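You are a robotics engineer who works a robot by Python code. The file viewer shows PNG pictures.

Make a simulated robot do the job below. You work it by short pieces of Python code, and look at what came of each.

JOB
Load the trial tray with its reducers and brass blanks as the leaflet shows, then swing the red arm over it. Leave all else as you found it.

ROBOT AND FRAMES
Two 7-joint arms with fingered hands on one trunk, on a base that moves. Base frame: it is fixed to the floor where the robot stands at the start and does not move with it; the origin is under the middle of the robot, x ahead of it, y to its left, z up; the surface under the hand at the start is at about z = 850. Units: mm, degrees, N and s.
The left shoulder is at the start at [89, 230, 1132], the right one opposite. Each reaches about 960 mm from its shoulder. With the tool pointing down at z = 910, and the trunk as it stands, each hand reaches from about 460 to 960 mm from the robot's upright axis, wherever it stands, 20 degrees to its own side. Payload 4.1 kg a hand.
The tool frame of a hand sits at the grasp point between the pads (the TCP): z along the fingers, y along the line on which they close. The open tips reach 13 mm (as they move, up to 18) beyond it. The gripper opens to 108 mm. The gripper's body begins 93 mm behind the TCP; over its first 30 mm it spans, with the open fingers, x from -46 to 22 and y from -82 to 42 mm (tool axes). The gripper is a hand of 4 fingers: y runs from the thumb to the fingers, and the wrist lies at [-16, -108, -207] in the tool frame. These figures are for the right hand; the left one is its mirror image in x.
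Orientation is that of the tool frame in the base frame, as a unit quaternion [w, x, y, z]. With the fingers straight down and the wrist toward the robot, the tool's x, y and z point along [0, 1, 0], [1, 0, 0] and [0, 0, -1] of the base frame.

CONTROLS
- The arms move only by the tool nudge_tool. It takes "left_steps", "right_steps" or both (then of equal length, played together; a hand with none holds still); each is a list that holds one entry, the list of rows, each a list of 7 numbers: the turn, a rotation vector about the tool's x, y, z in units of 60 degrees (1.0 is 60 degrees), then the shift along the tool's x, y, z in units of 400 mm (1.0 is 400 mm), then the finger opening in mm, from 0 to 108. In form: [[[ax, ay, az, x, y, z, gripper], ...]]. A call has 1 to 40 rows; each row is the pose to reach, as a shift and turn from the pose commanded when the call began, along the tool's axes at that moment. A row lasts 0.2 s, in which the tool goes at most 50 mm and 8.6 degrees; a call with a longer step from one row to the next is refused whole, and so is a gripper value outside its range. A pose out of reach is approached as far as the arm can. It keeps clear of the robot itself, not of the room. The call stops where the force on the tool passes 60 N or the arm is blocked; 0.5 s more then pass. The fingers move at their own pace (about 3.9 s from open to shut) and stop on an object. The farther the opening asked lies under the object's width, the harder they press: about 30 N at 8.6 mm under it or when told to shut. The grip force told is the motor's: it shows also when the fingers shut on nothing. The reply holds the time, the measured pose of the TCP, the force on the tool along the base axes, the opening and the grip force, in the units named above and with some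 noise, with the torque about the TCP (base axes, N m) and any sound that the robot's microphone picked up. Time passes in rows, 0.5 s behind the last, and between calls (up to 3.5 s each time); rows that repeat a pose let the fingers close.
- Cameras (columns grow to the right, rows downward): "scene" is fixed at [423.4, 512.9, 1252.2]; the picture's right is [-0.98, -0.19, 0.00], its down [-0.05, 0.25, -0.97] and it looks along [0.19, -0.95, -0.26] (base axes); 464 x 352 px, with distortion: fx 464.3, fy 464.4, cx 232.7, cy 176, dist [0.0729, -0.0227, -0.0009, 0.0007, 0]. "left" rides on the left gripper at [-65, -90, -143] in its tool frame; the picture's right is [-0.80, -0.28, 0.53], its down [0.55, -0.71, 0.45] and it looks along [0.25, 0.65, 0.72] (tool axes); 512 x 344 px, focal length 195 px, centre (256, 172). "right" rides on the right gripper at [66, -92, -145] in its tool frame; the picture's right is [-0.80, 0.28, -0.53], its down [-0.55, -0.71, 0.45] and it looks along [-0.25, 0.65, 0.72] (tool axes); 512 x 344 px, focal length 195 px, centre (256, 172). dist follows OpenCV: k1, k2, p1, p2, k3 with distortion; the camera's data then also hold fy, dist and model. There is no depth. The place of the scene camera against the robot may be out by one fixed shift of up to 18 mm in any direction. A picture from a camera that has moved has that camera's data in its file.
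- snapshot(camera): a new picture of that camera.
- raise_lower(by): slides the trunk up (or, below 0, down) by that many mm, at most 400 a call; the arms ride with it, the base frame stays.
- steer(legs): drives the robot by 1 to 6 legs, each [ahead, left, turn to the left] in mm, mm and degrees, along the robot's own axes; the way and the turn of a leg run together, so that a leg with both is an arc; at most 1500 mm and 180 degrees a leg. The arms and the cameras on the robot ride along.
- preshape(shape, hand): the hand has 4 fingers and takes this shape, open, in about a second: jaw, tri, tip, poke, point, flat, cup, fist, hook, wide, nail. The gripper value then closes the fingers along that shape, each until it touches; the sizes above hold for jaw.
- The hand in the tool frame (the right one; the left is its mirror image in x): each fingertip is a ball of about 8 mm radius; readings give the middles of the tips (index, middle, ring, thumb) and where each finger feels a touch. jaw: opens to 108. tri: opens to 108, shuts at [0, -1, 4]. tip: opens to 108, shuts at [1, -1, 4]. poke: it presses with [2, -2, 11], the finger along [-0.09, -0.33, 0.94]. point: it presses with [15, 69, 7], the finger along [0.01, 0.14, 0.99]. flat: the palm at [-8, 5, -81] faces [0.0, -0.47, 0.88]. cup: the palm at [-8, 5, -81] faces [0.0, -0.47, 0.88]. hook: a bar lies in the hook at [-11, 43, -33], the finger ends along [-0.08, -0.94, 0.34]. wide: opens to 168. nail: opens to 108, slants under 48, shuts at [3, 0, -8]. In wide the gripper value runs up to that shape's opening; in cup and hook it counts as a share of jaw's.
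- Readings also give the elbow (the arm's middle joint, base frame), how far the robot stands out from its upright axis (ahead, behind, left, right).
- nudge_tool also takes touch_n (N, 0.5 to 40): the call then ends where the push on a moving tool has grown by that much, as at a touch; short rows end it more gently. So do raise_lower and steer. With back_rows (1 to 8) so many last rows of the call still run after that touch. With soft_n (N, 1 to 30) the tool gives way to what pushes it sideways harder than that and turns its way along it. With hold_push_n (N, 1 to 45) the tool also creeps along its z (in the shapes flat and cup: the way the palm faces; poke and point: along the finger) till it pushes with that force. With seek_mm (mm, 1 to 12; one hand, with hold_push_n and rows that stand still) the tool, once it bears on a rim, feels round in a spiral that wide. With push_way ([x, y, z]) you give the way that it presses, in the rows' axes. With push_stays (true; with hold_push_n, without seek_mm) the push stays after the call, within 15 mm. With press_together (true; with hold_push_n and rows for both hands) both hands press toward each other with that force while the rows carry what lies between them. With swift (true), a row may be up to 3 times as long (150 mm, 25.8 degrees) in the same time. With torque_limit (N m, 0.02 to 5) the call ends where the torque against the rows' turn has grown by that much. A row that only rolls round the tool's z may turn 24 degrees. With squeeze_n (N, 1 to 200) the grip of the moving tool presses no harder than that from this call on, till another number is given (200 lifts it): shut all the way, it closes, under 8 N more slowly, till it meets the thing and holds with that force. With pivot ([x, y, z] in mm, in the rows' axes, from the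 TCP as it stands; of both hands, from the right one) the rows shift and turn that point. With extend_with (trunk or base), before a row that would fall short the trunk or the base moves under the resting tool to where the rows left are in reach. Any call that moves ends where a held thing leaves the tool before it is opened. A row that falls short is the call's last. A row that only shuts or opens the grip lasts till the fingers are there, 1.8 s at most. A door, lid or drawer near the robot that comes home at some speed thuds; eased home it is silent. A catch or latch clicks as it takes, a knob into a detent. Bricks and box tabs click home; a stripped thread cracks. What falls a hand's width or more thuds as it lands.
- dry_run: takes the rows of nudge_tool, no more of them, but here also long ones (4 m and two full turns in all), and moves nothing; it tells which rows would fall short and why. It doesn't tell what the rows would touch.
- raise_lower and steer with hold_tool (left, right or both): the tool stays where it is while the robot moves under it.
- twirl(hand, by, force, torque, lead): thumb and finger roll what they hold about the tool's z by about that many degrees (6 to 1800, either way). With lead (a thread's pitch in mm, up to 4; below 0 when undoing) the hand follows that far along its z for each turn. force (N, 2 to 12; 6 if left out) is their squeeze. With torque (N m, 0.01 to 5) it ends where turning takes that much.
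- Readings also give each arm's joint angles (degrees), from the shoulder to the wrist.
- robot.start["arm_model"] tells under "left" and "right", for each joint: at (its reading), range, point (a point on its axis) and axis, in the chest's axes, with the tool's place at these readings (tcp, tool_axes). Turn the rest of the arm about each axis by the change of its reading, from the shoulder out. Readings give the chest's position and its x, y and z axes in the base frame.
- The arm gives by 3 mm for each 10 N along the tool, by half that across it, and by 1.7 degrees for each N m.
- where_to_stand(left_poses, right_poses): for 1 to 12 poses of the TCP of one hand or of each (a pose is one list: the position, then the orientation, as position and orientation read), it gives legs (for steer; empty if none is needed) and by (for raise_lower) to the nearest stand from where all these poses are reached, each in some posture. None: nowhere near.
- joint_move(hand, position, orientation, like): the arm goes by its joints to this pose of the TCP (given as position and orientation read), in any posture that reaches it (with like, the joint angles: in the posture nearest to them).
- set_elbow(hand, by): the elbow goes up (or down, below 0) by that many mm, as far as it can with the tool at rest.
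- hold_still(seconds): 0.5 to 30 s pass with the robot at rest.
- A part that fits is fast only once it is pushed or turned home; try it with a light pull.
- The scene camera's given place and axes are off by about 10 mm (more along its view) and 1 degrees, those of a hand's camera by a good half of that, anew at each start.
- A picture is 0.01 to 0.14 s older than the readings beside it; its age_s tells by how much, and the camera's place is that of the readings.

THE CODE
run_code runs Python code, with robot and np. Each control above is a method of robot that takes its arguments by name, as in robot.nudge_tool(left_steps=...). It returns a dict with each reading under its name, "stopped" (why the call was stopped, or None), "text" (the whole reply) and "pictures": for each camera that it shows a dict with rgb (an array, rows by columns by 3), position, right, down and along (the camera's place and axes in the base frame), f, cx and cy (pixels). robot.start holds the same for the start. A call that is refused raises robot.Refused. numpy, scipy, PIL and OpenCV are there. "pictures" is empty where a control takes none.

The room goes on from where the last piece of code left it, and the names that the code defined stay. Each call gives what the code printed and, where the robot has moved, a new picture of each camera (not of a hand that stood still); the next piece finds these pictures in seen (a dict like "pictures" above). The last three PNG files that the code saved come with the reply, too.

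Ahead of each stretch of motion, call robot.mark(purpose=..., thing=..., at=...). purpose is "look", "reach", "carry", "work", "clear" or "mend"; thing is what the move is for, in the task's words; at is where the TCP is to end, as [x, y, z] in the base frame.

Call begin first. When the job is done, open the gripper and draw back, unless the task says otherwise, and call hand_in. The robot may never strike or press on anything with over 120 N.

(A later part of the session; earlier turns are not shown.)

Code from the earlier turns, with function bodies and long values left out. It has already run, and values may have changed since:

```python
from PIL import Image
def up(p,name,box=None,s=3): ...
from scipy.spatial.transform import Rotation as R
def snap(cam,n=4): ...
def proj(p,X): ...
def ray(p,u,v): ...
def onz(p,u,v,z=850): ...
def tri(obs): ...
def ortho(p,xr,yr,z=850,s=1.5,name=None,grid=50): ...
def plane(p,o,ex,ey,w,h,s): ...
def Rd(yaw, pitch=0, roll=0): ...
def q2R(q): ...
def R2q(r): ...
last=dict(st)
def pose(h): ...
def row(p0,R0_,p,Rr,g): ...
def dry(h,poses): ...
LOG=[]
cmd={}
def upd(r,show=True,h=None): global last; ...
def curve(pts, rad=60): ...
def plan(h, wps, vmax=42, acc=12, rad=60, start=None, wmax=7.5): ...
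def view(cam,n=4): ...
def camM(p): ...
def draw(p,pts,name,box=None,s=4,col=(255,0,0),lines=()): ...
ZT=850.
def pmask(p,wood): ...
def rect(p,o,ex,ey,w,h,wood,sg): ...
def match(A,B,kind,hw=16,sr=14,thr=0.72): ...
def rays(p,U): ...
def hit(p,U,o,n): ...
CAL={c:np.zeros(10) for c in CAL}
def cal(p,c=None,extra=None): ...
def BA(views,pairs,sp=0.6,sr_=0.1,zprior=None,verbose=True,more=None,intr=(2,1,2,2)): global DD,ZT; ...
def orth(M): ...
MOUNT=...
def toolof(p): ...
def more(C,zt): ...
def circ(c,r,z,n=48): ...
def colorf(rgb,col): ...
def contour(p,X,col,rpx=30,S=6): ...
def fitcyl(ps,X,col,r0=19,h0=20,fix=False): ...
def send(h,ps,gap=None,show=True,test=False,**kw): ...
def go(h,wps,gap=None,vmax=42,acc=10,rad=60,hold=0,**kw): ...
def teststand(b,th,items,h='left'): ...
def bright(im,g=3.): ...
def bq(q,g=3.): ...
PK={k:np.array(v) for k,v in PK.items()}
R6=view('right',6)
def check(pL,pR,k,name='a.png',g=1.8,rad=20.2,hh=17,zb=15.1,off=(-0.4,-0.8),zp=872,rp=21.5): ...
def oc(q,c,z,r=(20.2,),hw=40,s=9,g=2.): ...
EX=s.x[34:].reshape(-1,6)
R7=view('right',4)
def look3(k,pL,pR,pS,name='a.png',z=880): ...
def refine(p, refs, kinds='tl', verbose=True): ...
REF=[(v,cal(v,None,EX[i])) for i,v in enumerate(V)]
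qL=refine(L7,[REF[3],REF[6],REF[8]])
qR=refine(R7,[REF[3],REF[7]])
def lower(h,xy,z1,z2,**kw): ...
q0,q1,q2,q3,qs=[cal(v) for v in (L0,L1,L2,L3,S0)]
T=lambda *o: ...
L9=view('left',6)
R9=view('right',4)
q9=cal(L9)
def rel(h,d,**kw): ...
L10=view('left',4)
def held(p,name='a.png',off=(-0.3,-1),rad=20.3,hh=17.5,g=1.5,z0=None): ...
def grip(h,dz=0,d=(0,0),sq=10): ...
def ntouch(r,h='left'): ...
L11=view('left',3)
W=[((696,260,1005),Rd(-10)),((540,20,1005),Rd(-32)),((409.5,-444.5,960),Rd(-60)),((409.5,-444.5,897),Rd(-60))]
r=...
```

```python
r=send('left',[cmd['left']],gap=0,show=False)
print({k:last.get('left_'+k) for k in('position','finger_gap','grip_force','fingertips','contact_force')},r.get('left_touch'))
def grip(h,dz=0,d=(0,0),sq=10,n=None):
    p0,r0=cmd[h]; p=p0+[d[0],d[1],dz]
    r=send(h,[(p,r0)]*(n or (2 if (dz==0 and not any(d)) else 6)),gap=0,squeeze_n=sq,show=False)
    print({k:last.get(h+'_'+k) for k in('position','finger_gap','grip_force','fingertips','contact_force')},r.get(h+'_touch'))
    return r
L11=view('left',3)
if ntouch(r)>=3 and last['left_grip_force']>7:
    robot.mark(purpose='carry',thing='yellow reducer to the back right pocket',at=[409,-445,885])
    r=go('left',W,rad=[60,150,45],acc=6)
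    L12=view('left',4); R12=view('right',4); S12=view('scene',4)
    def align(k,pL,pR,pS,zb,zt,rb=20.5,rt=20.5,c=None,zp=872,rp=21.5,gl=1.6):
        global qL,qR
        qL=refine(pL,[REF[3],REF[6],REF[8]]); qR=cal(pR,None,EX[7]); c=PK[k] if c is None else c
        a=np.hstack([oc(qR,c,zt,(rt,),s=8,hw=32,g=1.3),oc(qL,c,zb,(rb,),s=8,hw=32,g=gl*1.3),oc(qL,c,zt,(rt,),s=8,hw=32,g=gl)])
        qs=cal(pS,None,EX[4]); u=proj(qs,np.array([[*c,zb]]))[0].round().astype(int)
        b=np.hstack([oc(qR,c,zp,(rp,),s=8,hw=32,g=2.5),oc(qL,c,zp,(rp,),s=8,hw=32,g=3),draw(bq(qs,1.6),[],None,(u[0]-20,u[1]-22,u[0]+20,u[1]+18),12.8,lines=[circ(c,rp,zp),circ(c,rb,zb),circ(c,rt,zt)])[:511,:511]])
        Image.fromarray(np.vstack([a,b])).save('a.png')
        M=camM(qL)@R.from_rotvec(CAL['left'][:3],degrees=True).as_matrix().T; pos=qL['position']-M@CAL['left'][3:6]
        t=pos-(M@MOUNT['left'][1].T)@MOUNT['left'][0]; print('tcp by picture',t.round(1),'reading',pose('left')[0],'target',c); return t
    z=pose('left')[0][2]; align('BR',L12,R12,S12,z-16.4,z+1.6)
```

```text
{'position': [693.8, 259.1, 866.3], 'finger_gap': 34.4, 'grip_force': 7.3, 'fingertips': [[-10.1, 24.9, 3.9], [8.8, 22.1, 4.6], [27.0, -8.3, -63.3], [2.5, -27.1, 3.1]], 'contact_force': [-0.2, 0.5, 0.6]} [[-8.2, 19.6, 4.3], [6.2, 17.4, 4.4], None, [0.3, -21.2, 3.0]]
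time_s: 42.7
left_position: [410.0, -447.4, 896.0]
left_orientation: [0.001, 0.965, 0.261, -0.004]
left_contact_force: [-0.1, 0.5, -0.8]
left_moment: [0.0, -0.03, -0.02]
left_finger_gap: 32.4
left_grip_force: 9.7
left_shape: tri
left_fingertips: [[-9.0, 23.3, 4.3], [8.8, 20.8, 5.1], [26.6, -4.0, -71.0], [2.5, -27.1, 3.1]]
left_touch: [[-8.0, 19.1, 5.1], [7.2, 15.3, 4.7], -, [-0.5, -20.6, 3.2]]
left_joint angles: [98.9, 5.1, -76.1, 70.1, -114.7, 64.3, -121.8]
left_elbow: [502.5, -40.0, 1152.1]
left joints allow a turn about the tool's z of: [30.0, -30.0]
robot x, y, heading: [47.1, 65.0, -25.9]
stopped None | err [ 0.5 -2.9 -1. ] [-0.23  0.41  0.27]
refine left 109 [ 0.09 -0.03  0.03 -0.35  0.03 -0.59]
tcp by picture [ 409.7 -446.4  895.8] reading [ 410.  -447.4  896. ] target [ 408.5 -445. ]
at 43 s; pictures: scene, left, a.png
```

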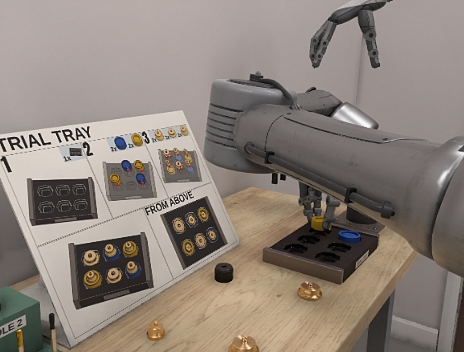

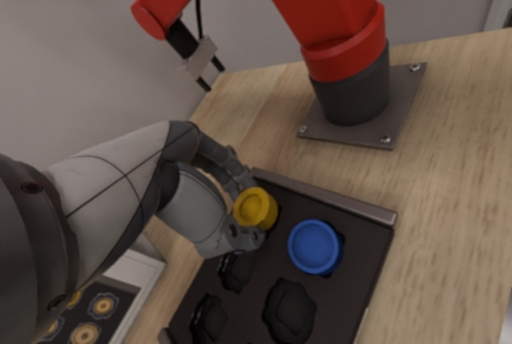

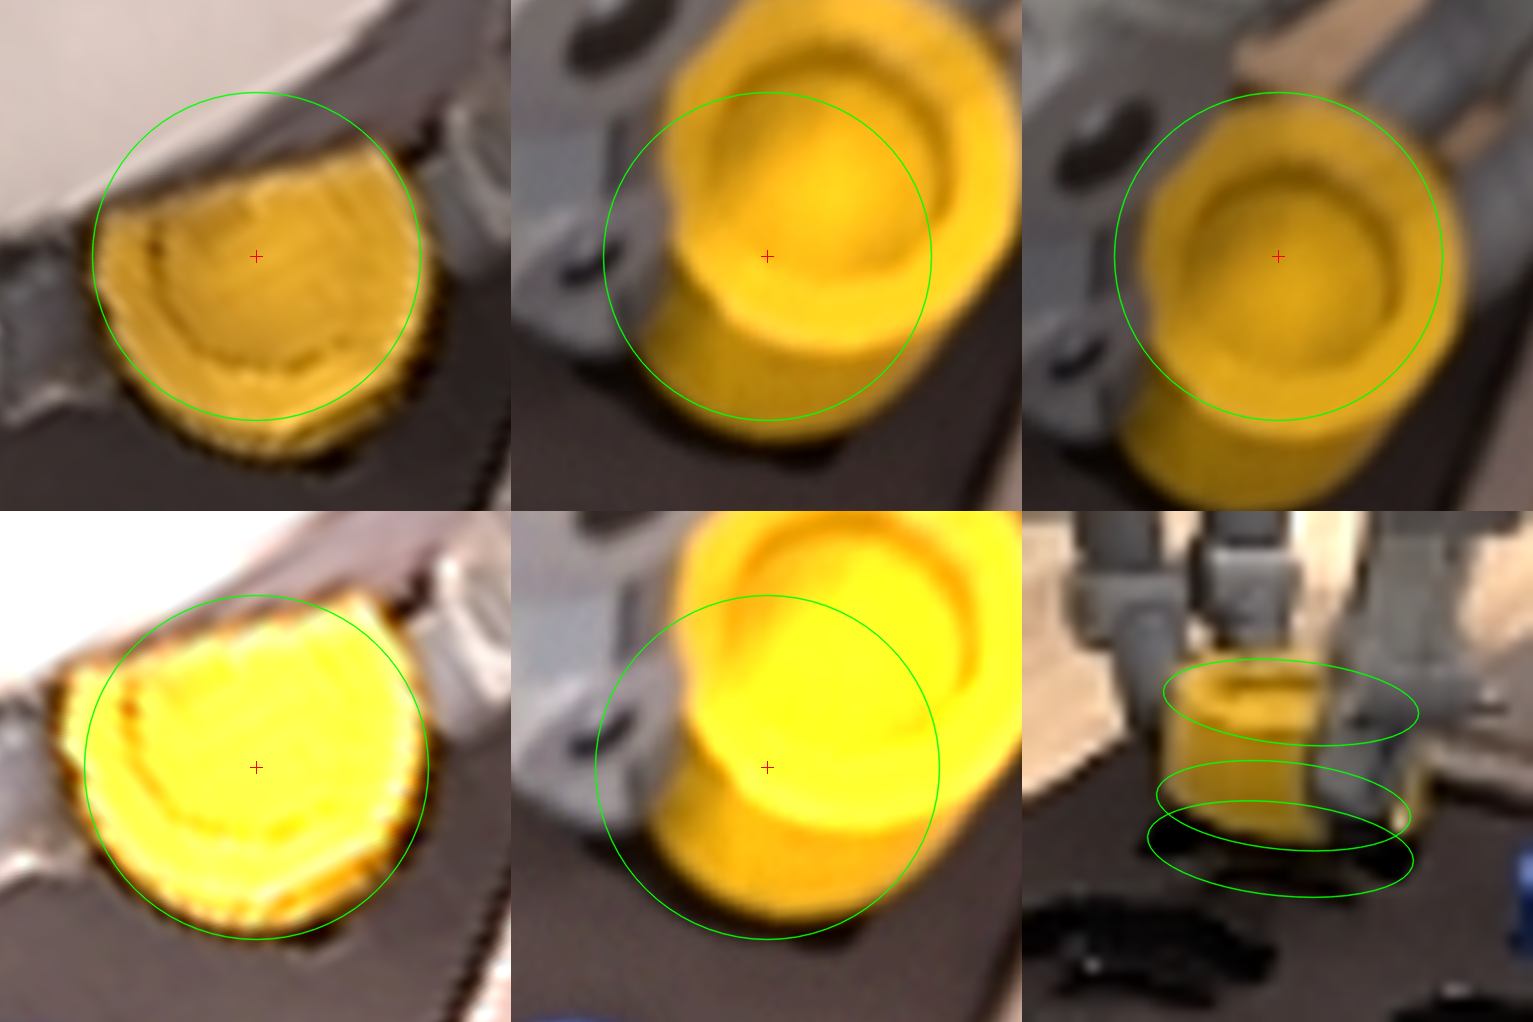

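```python
r=lower('left',cmd['left'][0][:2]+[1.6,2.1],891,881.5,fast=2)
L13=view('left',4); R13=view('right',4); S13=view('scene',4)
z=pose('left')[0][2]; align('BR',L13,R13,S13,z-16.4,z+2);
```

```text
time_s: 45.5
left_position: [410.9, -443.7, 884.7]
left_orientation: [0.002, 0.965, 0.261, -0.004]
left_contact_force: [1.3, -1.0, -0.6]
left_moment: [0.0, -0.04, 0.02]
left_finger_gap: 33.0
left_grip_force: 10.2
left_shape: tri
left_fingertips: [[-9.0, 23.3, 4.3], [9.4, 21.9, 5.1], [26.6, -4.0, -71.0], [2.5, -27.1, 3.1]]
left_touch: [[-8.2, 18.9, 4.7], [8.3, 16.7, 6.0], -, [0.3, -21.4, 2.9]]
left_joint angles: [98.2, 5.1, -76.9, 70.6, -115.6, 63.7, -121.0]
left_elbow: [505.4, -40.3, 1146.0]
left joints allow a turn about the tool's z of: [30.0, -30.0]
robot x, y, heading: [47.1, 65.0, -25.9]
stopped in row 12 (left hand): the force on the tool changed by as much as was asked; the commanded pose now lies on the row's line, as far along as the tool got
stopped stopped in row 12 (left hand): the force on the tool changed by as much as was asked; the commanded pose now lies on the row's line, as far along as the tool got | err [0. 0. 0.] [0. 0. 0.]
refine left 116 [ 0.07 -0.06  0.13  0.18  1.24  0.13]
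tcp by picture [ 410.6 -444.3  885.1] reading [ 410.9 -443.7  884.7] target [ 408.5 -445. ]
at 46 s; pictures: scene, left, a.png
```

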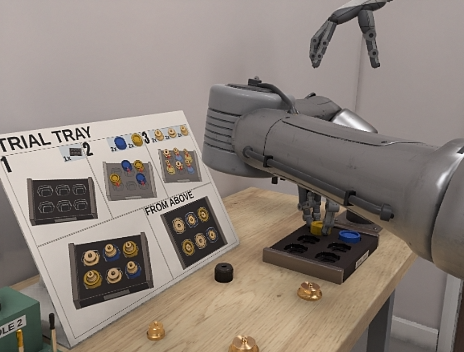

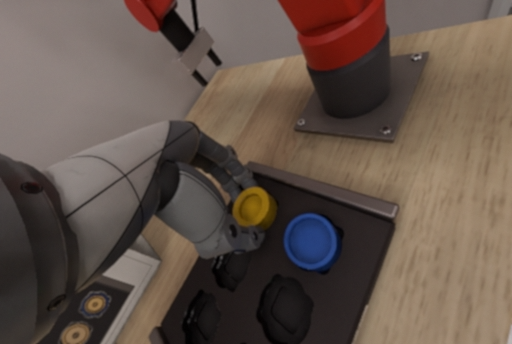

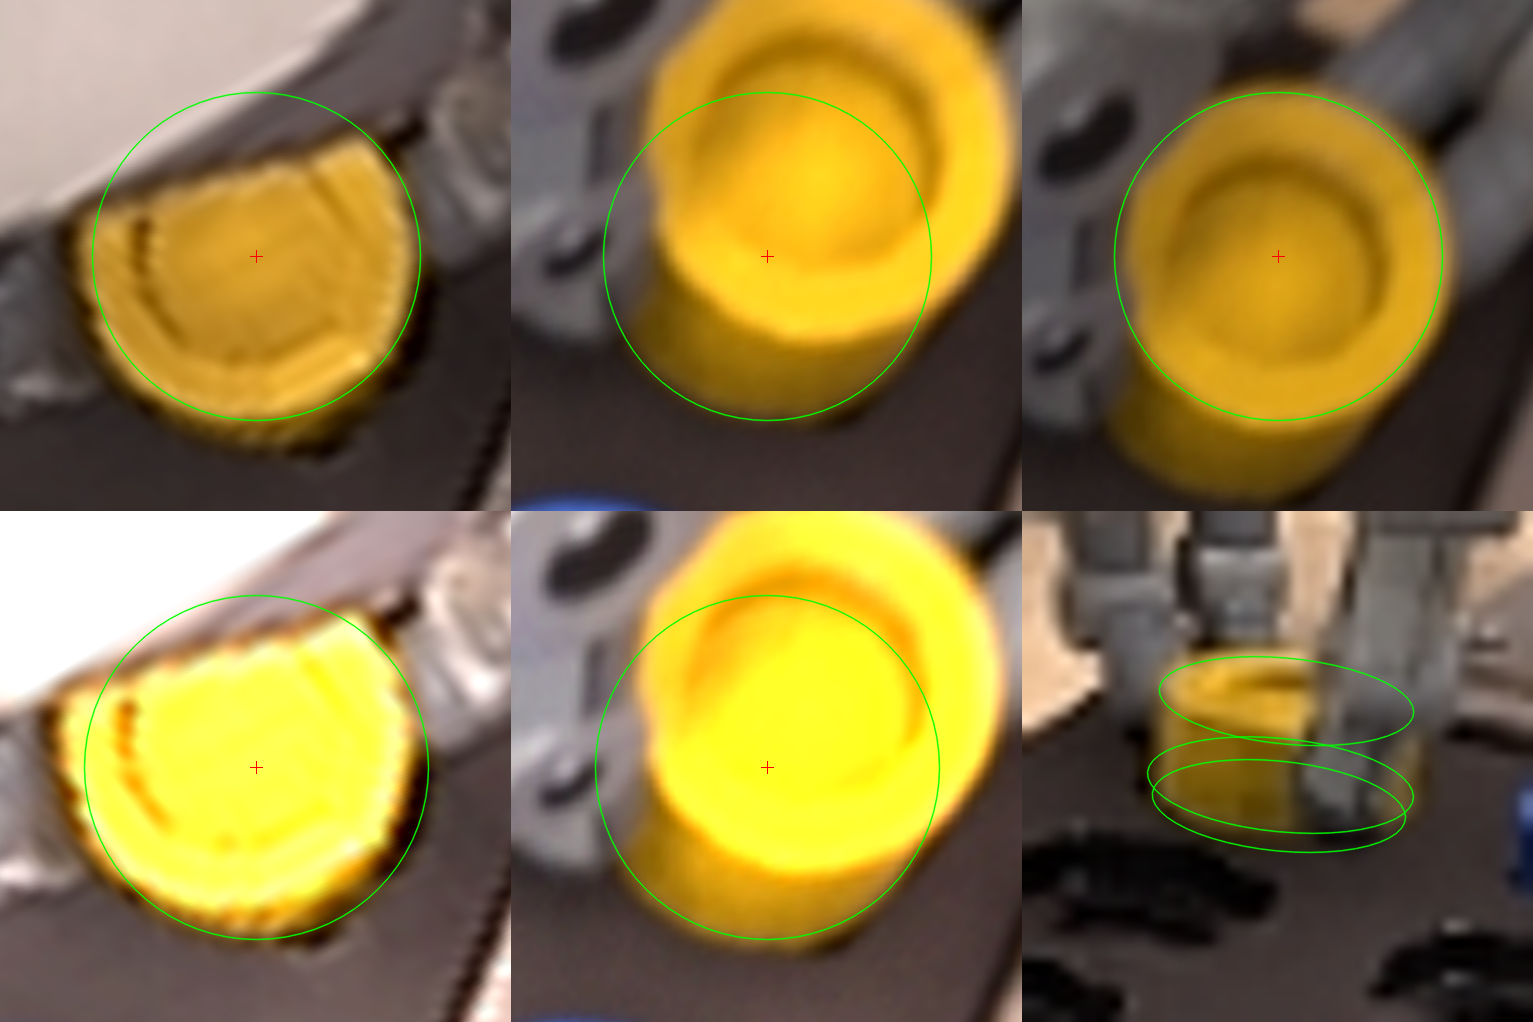

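```python
def release(h,gap,thing):
    robot.mark(purpose='clear',thing=thing,at=[float(x) for x in cmd[h][0]])
    r=send(h,[cmd[h]],gap=gap,show=False); print('released',last[h+'_finger_gap'],last[h+'_position'],r.get(h+'_touch'),[l for l in r['text'].split('\n') if 'sound' in l or 'heard' in l]); return r
release('left',50,'yellow reducer in the back right pocket')
L14=view('left',2); R14=view('right',2); S14=view('scene',2); look3('BR',L14,R14,S14,'c.png')
if last['left_finger_gap']>46:
    p=cmd['left'][0]
    W=[((p[0],p[1],955),Rd(-60)),((560,20,1040),Rd(-25)),((845,378,1055),Rd(15))]
    go('left',W,test=True,rad=[45,200],acc=8)
    robot.mark(purpose='reach',thing='far yellow reducer',at=[851,382,867])
    r=go('left',W,gap=56,rad=[45,200],acc=8)
    L15=view('left',6); R15=view('right',4); S15=view('scene',4)
    up(L15,'a.png'); ortho(cal(L15),(650,1150),(-20,700),s=2,name='b.png');
```

```text
released 50.3 [411.7, -443.2, 884.6] None []
29 every row is in reach
left fingertips at the last pose, as now bent (base frame): [[878.0, 378.0, 1047.0], [873.0, 398.0, 1048.0], [829.0, 403.0, 1112.0], [811.0, 374.0, 1049.0]]
time_s: 54.4
left_position: [845.7, 379.9, 1050.7]
left_orientation: [0.001, 0.609, 0.793, -0.002]
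left_contact_force: [-0.1, 0.1, 1.0]
left_moment: [-0.03, -0.03, -0.03]
left_finger_gap: 55.6
left_grip_force: 0.0
left_shape: tri
left_fingertips: [[-9.6, 35.8, 4.4], [10.2, 36.4, 4.6], [26.9, -7.8, -60.4], [3.3, -35.5, 2.9]]
left_joint angles: [84.2, 102.6, -76.6, 81.5, -98.0, 69.6, -138.0]
left_elbow: [443.1, 530.5, 1231.2]
left joints allow a turn about the tool's z of: [20.0, -120.0]
robot x, y, heading: [47.1, 65.0, -25.9]
stopped None | err [ 0.7  1.9 -4.3] [-0.25  0.05 -0.05]
at 54 s; pictures: scene, left, c.png, a.png, b.png
```

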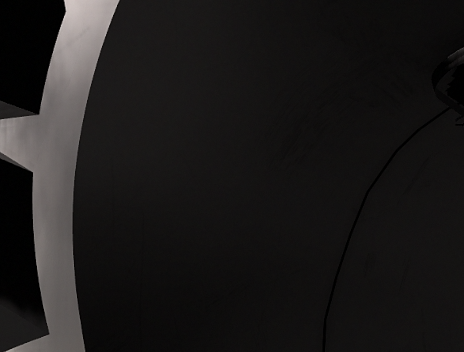

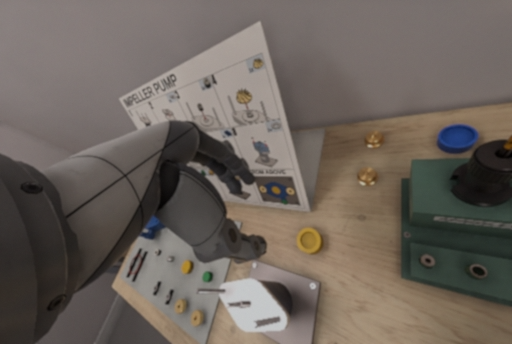

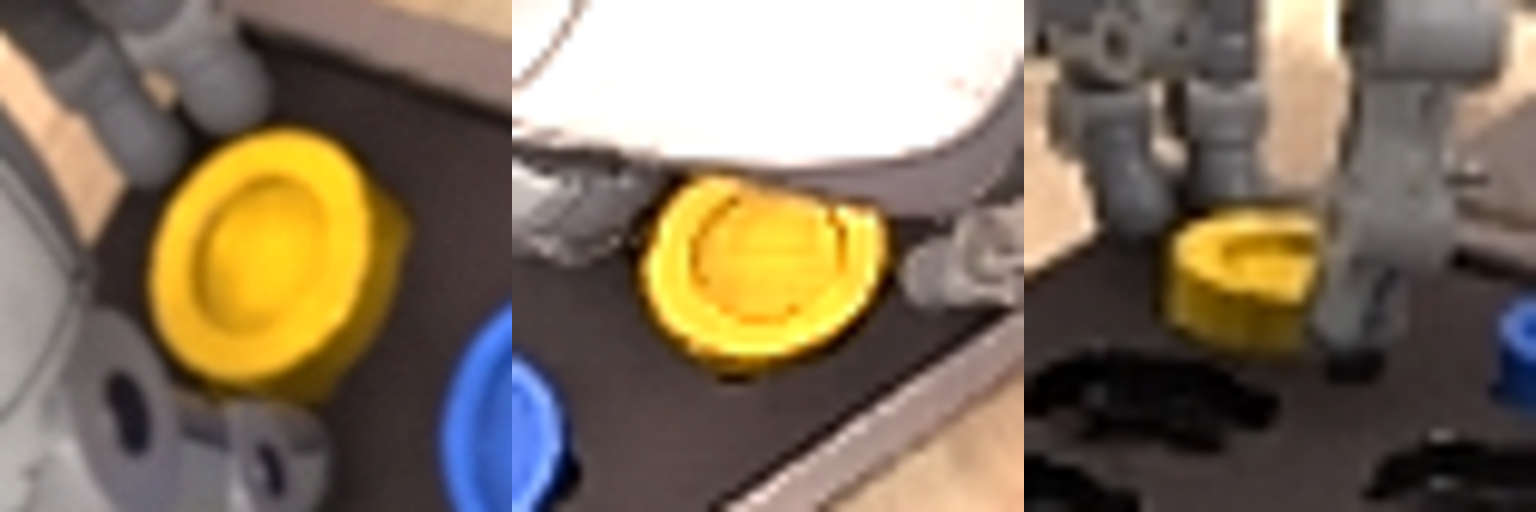

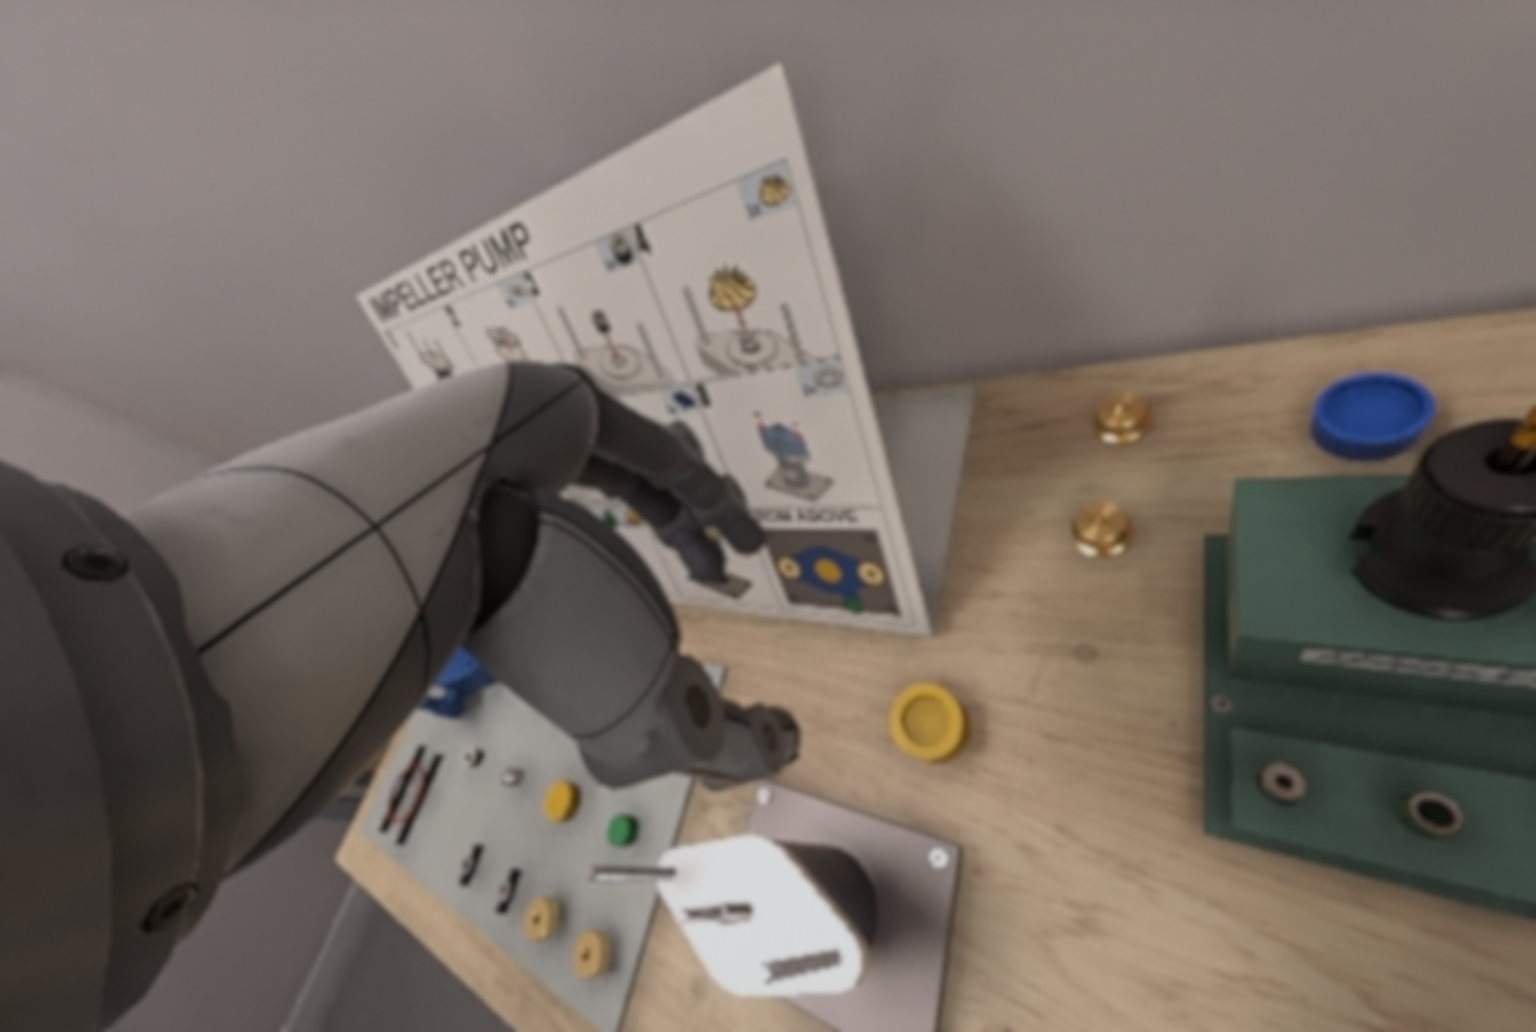

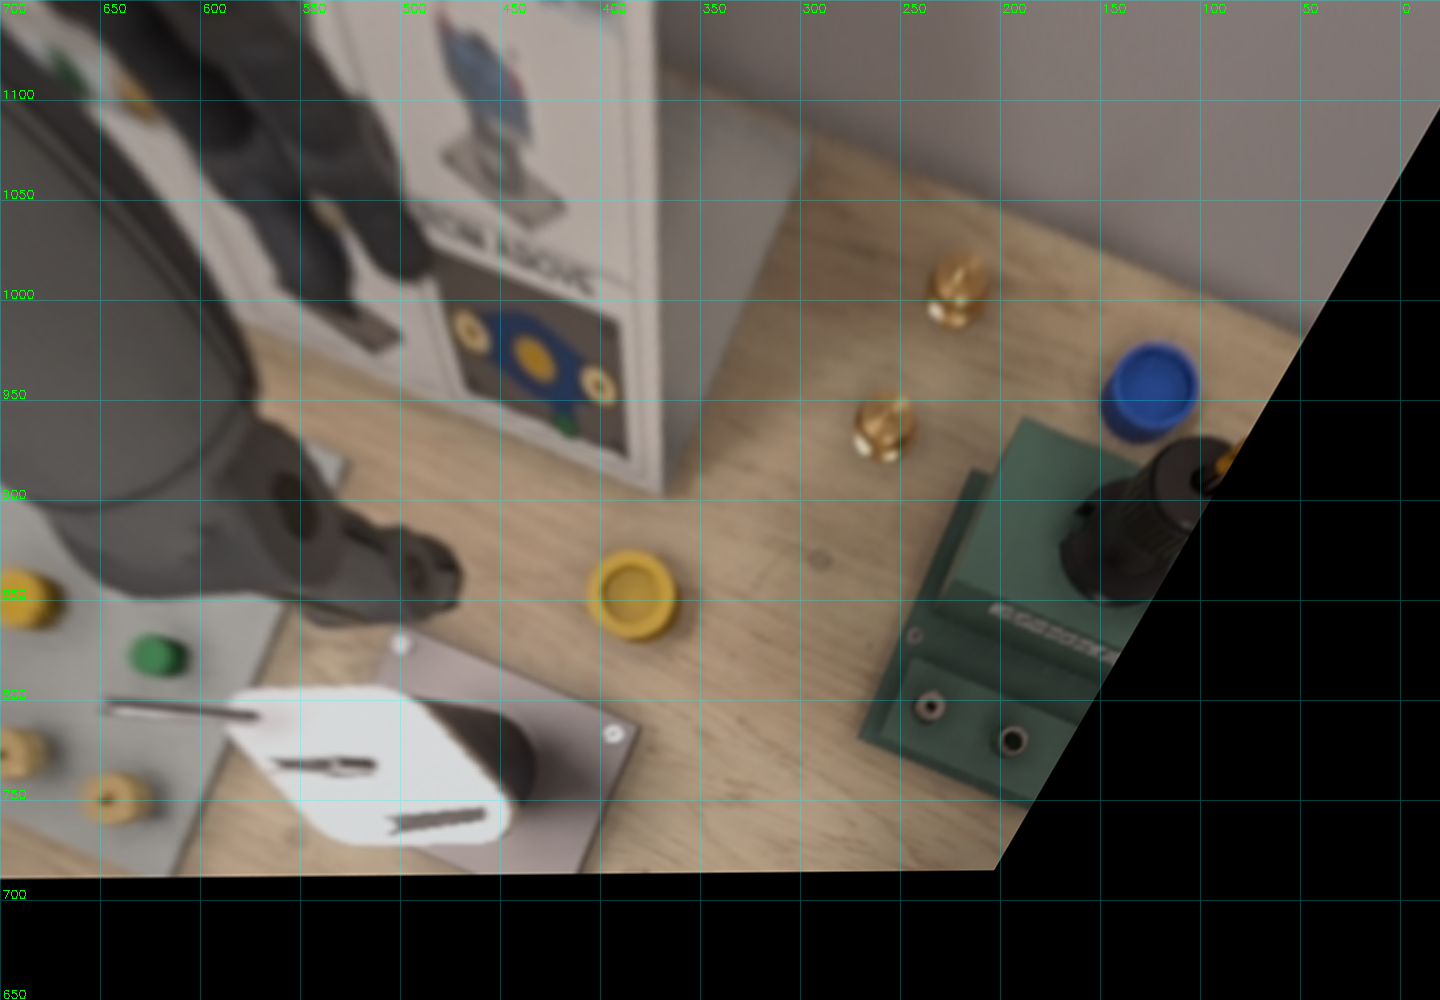

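```python
q15=cal(L15)
print('rod top',T((q15,765,975),(q0,385,897)),'drill holder top',T((q15,1510,460),(q9,640,133)))
print([onz(q9,588/3,52/3,z).round() for z in (1000,1010,1020,1030)])
yb,e=fitcyl([L15],(851,382,860),'yellow',20.4,16,True); print(yb,e,toolof(L15)[0])
print(fitcyl([L15],(948,128,860),'blue',20.4,16,True))
d=yb[:2]-toolof(L15)[0][:2]+Rd(40).apply([0.6,1,0])[:2]
xy=cmd['left'][0][:2]+d; print(xy)
W=[((*xy,985),Rd(40)),((*xy,871),Rd(40))]
go('left',W,test=True)
r=go('left',W,vmax=30,acc=4)
L16=view('left',4); held(L16,off=(-0.8,-1)); print(toolof(L16)[0])
```

```text
rod top (array([ 749.64123255,  401.52341564, 1015.70871873]), [array([-0.4,  0.7]), array([ 0.2, -0.2])]) drill holder top (array([852.29852191, 171.94156788, 990.90906692]), [array([-0.5,  0.2]), array([ 0.1, -0.3])])
[array([ 981.,  153., 1000.]), array([ 918.,  161., 1010.]), array([ 855.,  169., 1020.]), array([ 792.,  178., 1030.])]
[849.66 380.28  20.93  16.  ] 0.09 [ 844.85127205  379.32283128 1050.6266149 ]
(array([950.91, 127.65,  19.96,  12.66]), np.float64(0.28))
[850.18909983 380.059583  ]
10 every row is in reach
left fingertips at the last pose, as now bent (base frame): [[883.0, 396.0, 864.0], [870.0, 411.0, 864.0], [825.0, 396.0, 928.0], [819.0, 360.0, 865.0]]
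time_s: 57.5
left_position: [848.9, 379.8, 868.4]
left_orientation: [-0.001, 0.422, 0.907, -0.004]
left_contact_force: [-0.3, 0.0, 0.4]
left_moment: [0.0, 0.02, 0.02]
left_finger_gap: 55.6
left_grip_force: 0.0
left_shape: tri
left_fingertips: [[-9.6, 35.8, 4.4], [10.2, 36.4, 4.6], [26.9, -7.8, -60.4], [3.3, -35.5, 2.9]]
left_joint angles: [70.7, 92.9, -82.0, 84.3, -113.5, 67.9, -97.4]
left_elbow: [493.9, 505.8, 1185.2]
left joints allow a turn about the tool's z of: [50.0, -110.0]
robot x, y, heading: [47.1, 65.0, -25.9]
stopped None | err [-1.3 -0.3 -2.6] [-0.37  0.3   0.1 ]
[849.52520944 380.63538237 867.67551754]
at 58 s; pictures: scene, left, a.png
```

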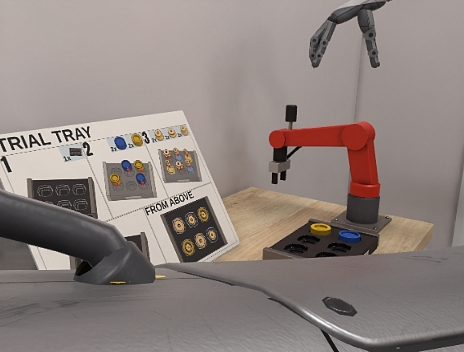

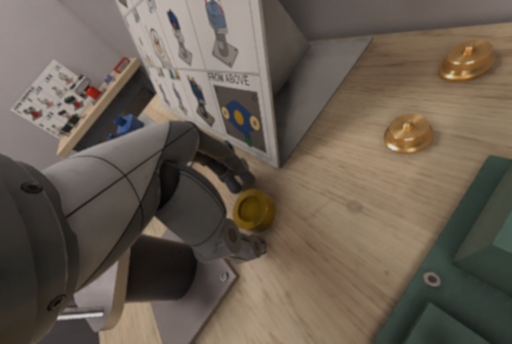

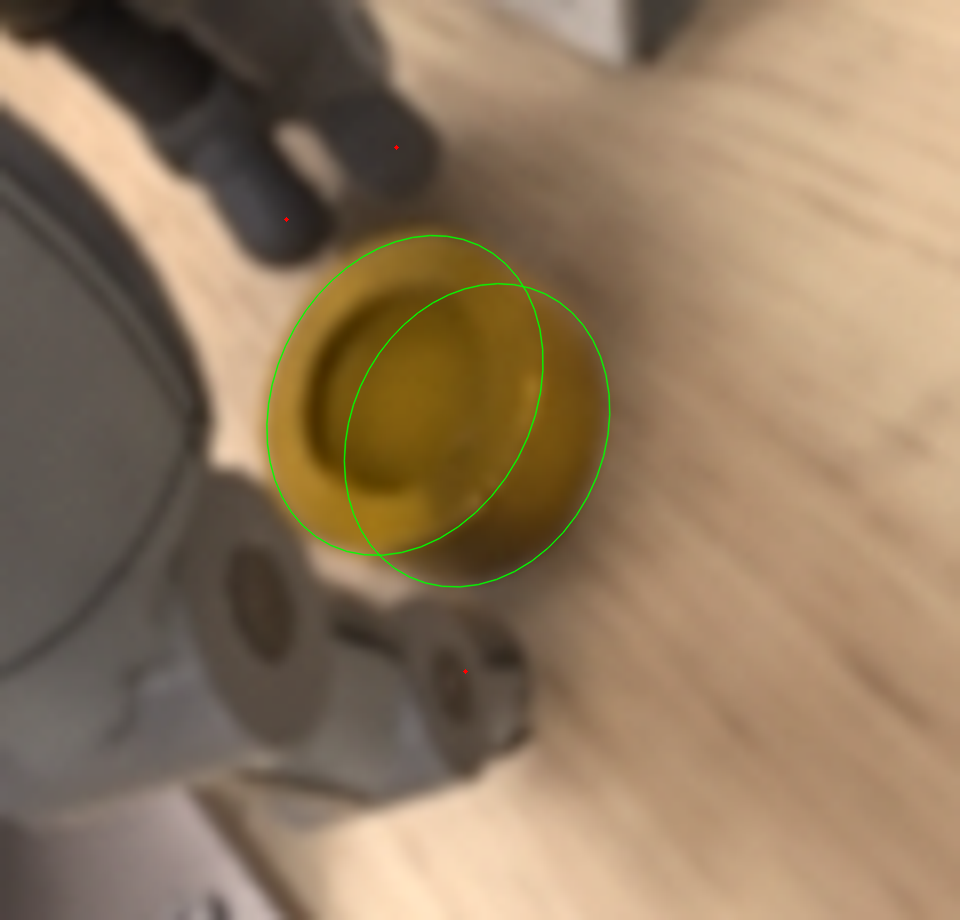

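```python
r=grip('left',-1.2,(0.8,-0.6))
L17=view('left',3)
def hover(k,z=897): return (PK[k][0]+1.5,PK[k][1]+2.0,z)
p=cmd['left'][0]
W=[((p[0],p[1],1000),Rd(40)),((p[0],p[1]-10,1065),Rd(30)),((540,20,1030),Rd(-28)),(hover('FL',965),Rd(-60)),(hover('FL'),Rd(-60))]
go('left',W,test=True,rad=[20,60,150,45],acc=6)
if ntouch(r)>=3 and last['left_grip_force']>7:
    robot.mark(purpose='carry',thing='yellow reducer to the front left pocket',at=[394,-316,885])
    r=go('left',W,rad=[20,60,150,45],acc=6)
    L18=view('left',4); R18=view('right',4); S18=view('scene',4)
    z=pose('left')[0][2]; align('FL',L18,R18,S18,z-16.4,z+2.3)
```

```text
{'position': [850.5, 378.8, 867.5], 'finger_gap': 34.7, 'grip_force': 7.0, 'fingertips': [[-9.2, 23.4, 4.9], [9.5, 24.6, 3.5], [26.8, -7.8, -63.5], [3.0, -27.3, 3.2]], 'contact_force': [0.4, -0.3, -0.1]} [[-7.1, 18.4, 5.7], [6.3, 19.2, 3.0], None, [2.1, -20.7, 3.1]]
32 every row is in reach
left fingertips at the last pose, as now bent (base frame): [[399.0, -339.0, 893.0], [416.0, -331.0, 894.0], [415.0, -294.0, 961.0], [383.0, -291.0, 895.0]]
at 59 s; pictures: scene, left
```

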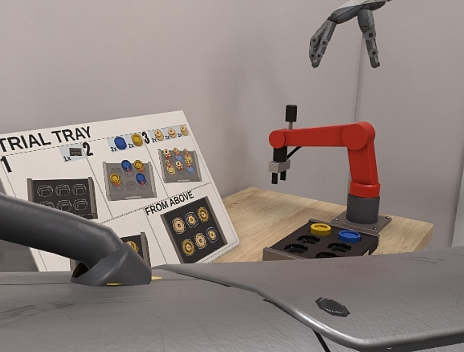

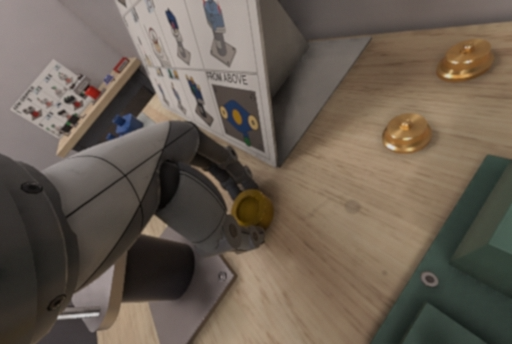

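```python
robot.mark(purpose='carry',thing='yellow reducer to the front left pocket',at=[394,-316,885])
r=go('left',W,rad=[20,60,150,45],acc=6)
L18=view('left',4); R18=view('right',4); S18=view('scene',4)
z=pose('left')[0][2]; align('FL',L18,R18,S18,z-16.4,z+2.3)
```

```text
time_s: 66.8
left_position: [393.7, -311.7, 896.1]
left_orientation: [0.002, 0.965, 0.262, -0.002]
left_contact_force: [0.2, 0.2, -0.8]
left_moment: [-0.02, 0.0, -0.01]
left_finger_gap: 33.7
left_grip_force: 10.0
left_shape: tri
left_fingertips: [[-9.8, 23.2, 4.3], [9.0, 22.8, 4.0], [27.5, -4.6, -70.5], [3.0, -27.3, 3.2]]
left_touch: [[-8.0, 18.7, 4.0], [6.6, 19.5, 2.6], -, [1.7, -21.3, 2.9]]
left_joint angles: [97.7, 20.6, -77.8, 102.1, -118.9, 70.8, -105.0]
left_elbow: [561.7, 43.2, 1177.1]
left joints allow a turn about the tool's z of: [40.0, -110.0]
robot x, y, heading: [47.1, 65.0, -25.9]
stopped None | err [-1.   2.7 -0.9] [-0.28  0.16  0.38]
refine left 155 [ 0.03 -0.2  -0.08 -1.04  0.64  0.96]
tcp by picture [ 394.6 -312.4  897. ] reading [ 393.7 -311.7  896.1] target [ 393.2 -316.4]
at 67 s; pictures: scene, left, a.png
```

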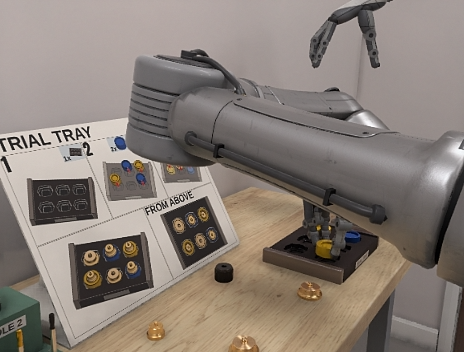

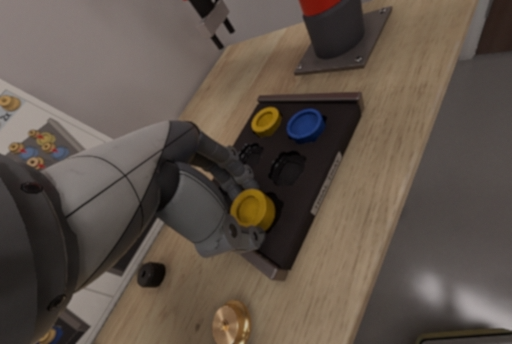

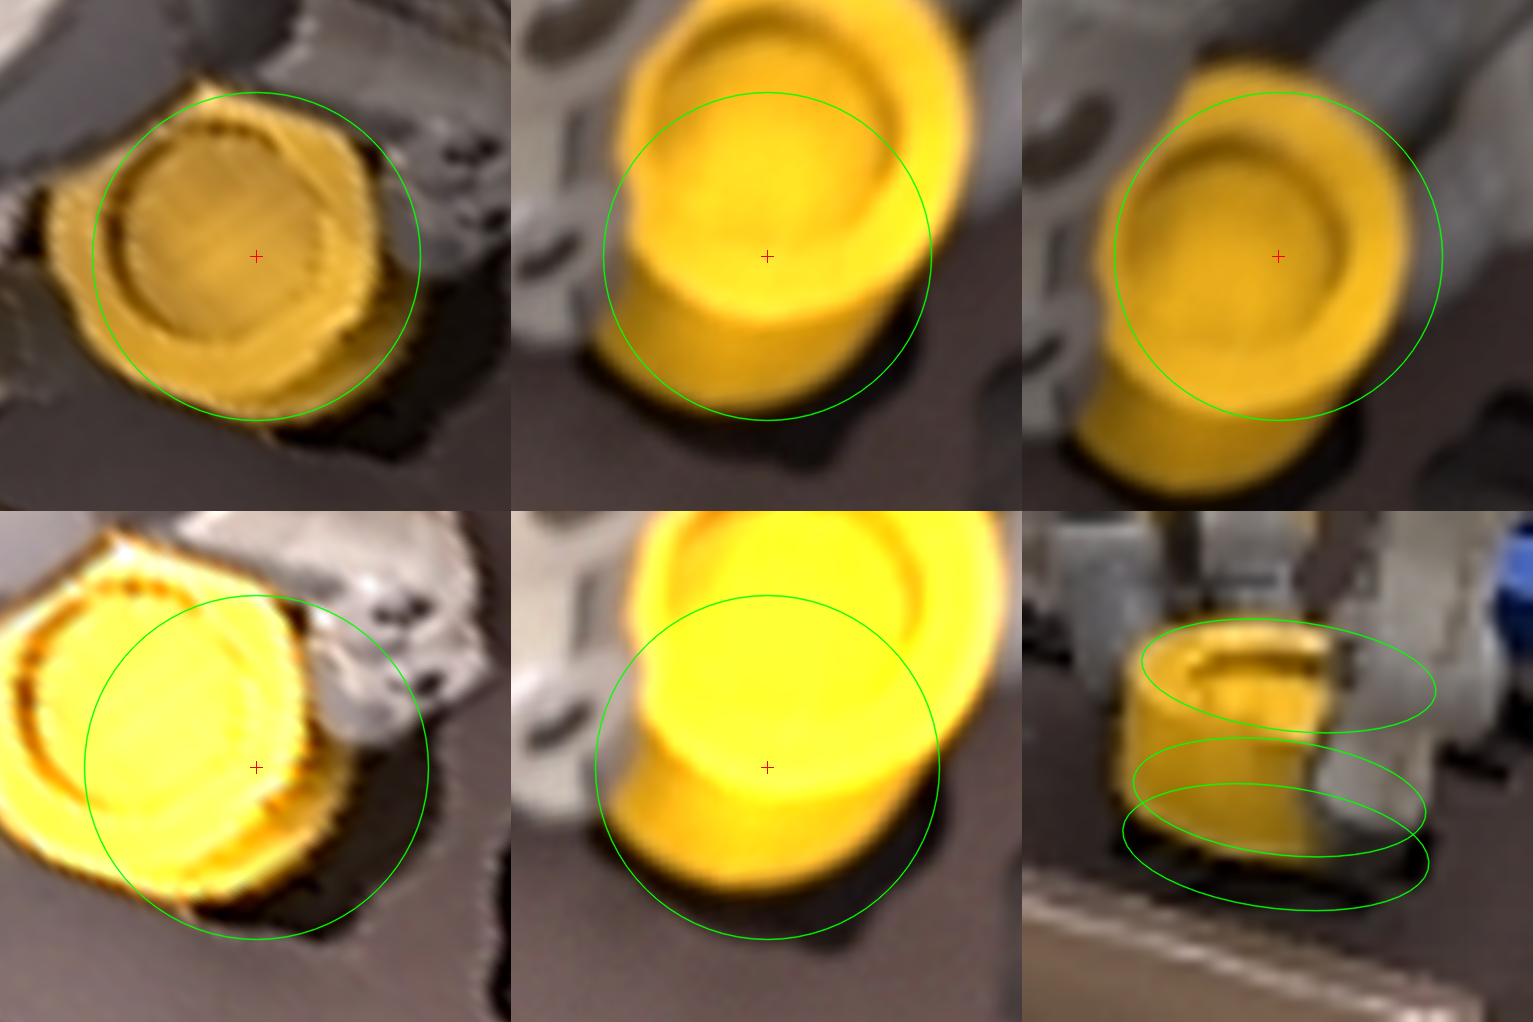

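```python
p0,r0=cmd['left']; d=np.array([-2.0,-4.7,0])
r=send('left',[(p0+d*0.5+[0,0,-1],r0),(p0+d+[0,0,-2.3],r0),(p0+d+[0,0,-3.6],r0),(p0+d+[0,0,-4.5],r0)],show=False)
L19=view('left',4); R19=view('right',4); S19=view('scene',4)
z=pose('left')[0][2]; align('FL',L19,R19,S19,z-16.4,z+2.3);
```

```text
refine left 148 [ 0.06 -0.06  0.08 -0.55  0.64  0.31]
tcp by picture [ 392.1 -319.6  892.7] reading [ 393.8 -318.8  892.7] target [ 393.2 -316.4]
at 68 s; pictures: scene, left, a.png
```

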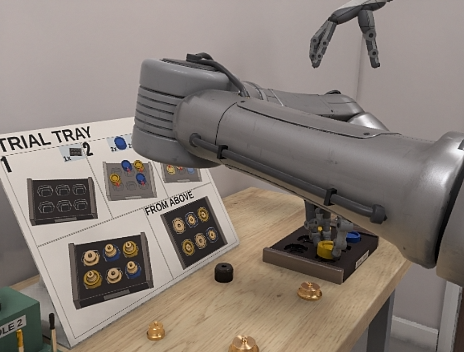

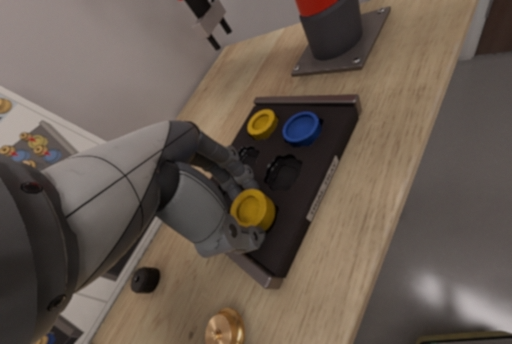

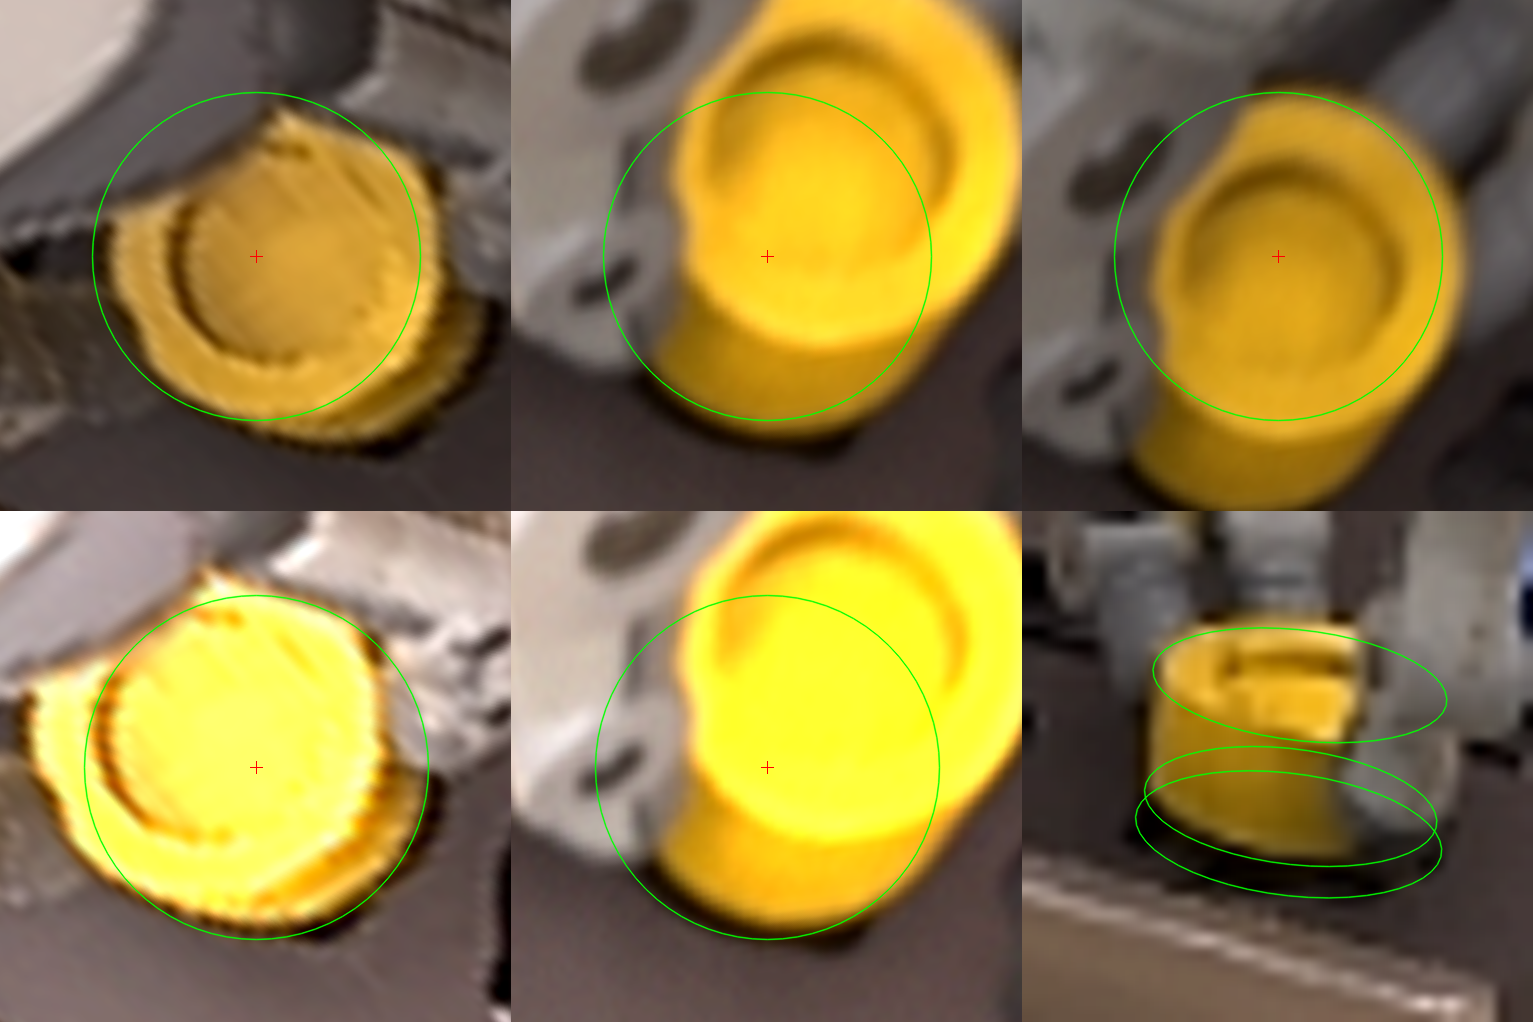

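```python
print(toolof(L18)[0],toolof(L19)[0],cmd['left'][0])
L20=view('left',4); R20=view('right',4); S20=view('scene',4); print(toolof(L20)[0],[toolof(x)[0].round(1) for x in (R6,R7,R12,R13,R18,R19,R20)])
for x in (R18,R19,R20): refine(x,[REF[3],REF[7]])
for l in LOG[-8:]: print(l['time_s'],l['chest position'],l['chest axes'][2],l['right_position'],l['left_position'])
z=pose('left')[0][2]; align('FL',L20,R20,S20,z-16.4,z+2.3);
```

```text
[ 395.21799406 -312.97777309  895.64111107] [ 392.43365129 -320.60384439  892.29575435] [ 392.7 -319.1  892.5]
[ 392.43365129 -320.60384439  892.29575435] [array([ 382. , -555.7, 1216.2]), array([ 382.1, -555.8, 1216.2]), array([ 382.9, -555.1, 1216.5]), array([ 382.9, -555.1, 1216.5]), array([ 383.4, -555.6, 1216.1]), array([ 383.4, -555.8, 1216.1]), array([ 383.4, -555.8, 1216.1])]
refine right 251 [ 0.04  0.04  0.01 -0.56 -0.05 -0.05]
refine right 252 [ 0.04  0.04  0.01 -0.58  0.08 -0.09]
refine right 252 [ 0.04  0.04  0.01 -0.6   0.08 -0.1 ]
42.7 [48.2, 57.9, 1098.7] [0.0022, -0.0041, 1.0] [382.0, -556.2, 1216.6] [410.0, -447.4, 896.0]
45.5 [48.2, 57.9, 1098.6] [0.0023, -0.004, 1.0] [382.0, -556.2, 1216.6] [410.9, -443.7, 884.7]
47.8 [48.2, 58.0, 1098.7] [0.0023, -0.0039, 1.0] [382.1, -556.0, 1216.7] [411.7, -443.2, 884.6]
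54.4 [50.0, 61.8, 1097.8] [0.0028, -0.0007, 1.0] [382.3, -553.9, 1217.4] [845.7, 379.9, 1050.7]
57.5 [50.2, 61.6, 1097.8] [0.003, -0.0009, 1.0] [382.3, -554.0, 1217.4] [848.9, 379.8, 868.4]
59.2 [50.1, 61.6, 1097.8] [0.003, -0.0009, 1.0] [382.3, -554.1, 1217.4] [850.5, 378.8, 867.5]
66.8 [48.9, 59.0, 1099.5] [0.0024, -0.0034, 1.0] [381.2, -555.2, 1215.8] [393.7, -311.7, 896.1]
68.0 [48.9, 58.8, 1099.5] [0.0024, -0.0036, 1.0] [381.2, -555.4, 1215.8] [393.8, -318.8, 892.7]
refine left 146 [ 0.06 -0.05  0.07 -0.47  0.71  0.29]
tcp by picture [ 392.2 -319.6  892.6] reading [ 393.8 -318.8  892.7] target [ 393.2 -316.4]
at 68 s; pictures: a.png
```

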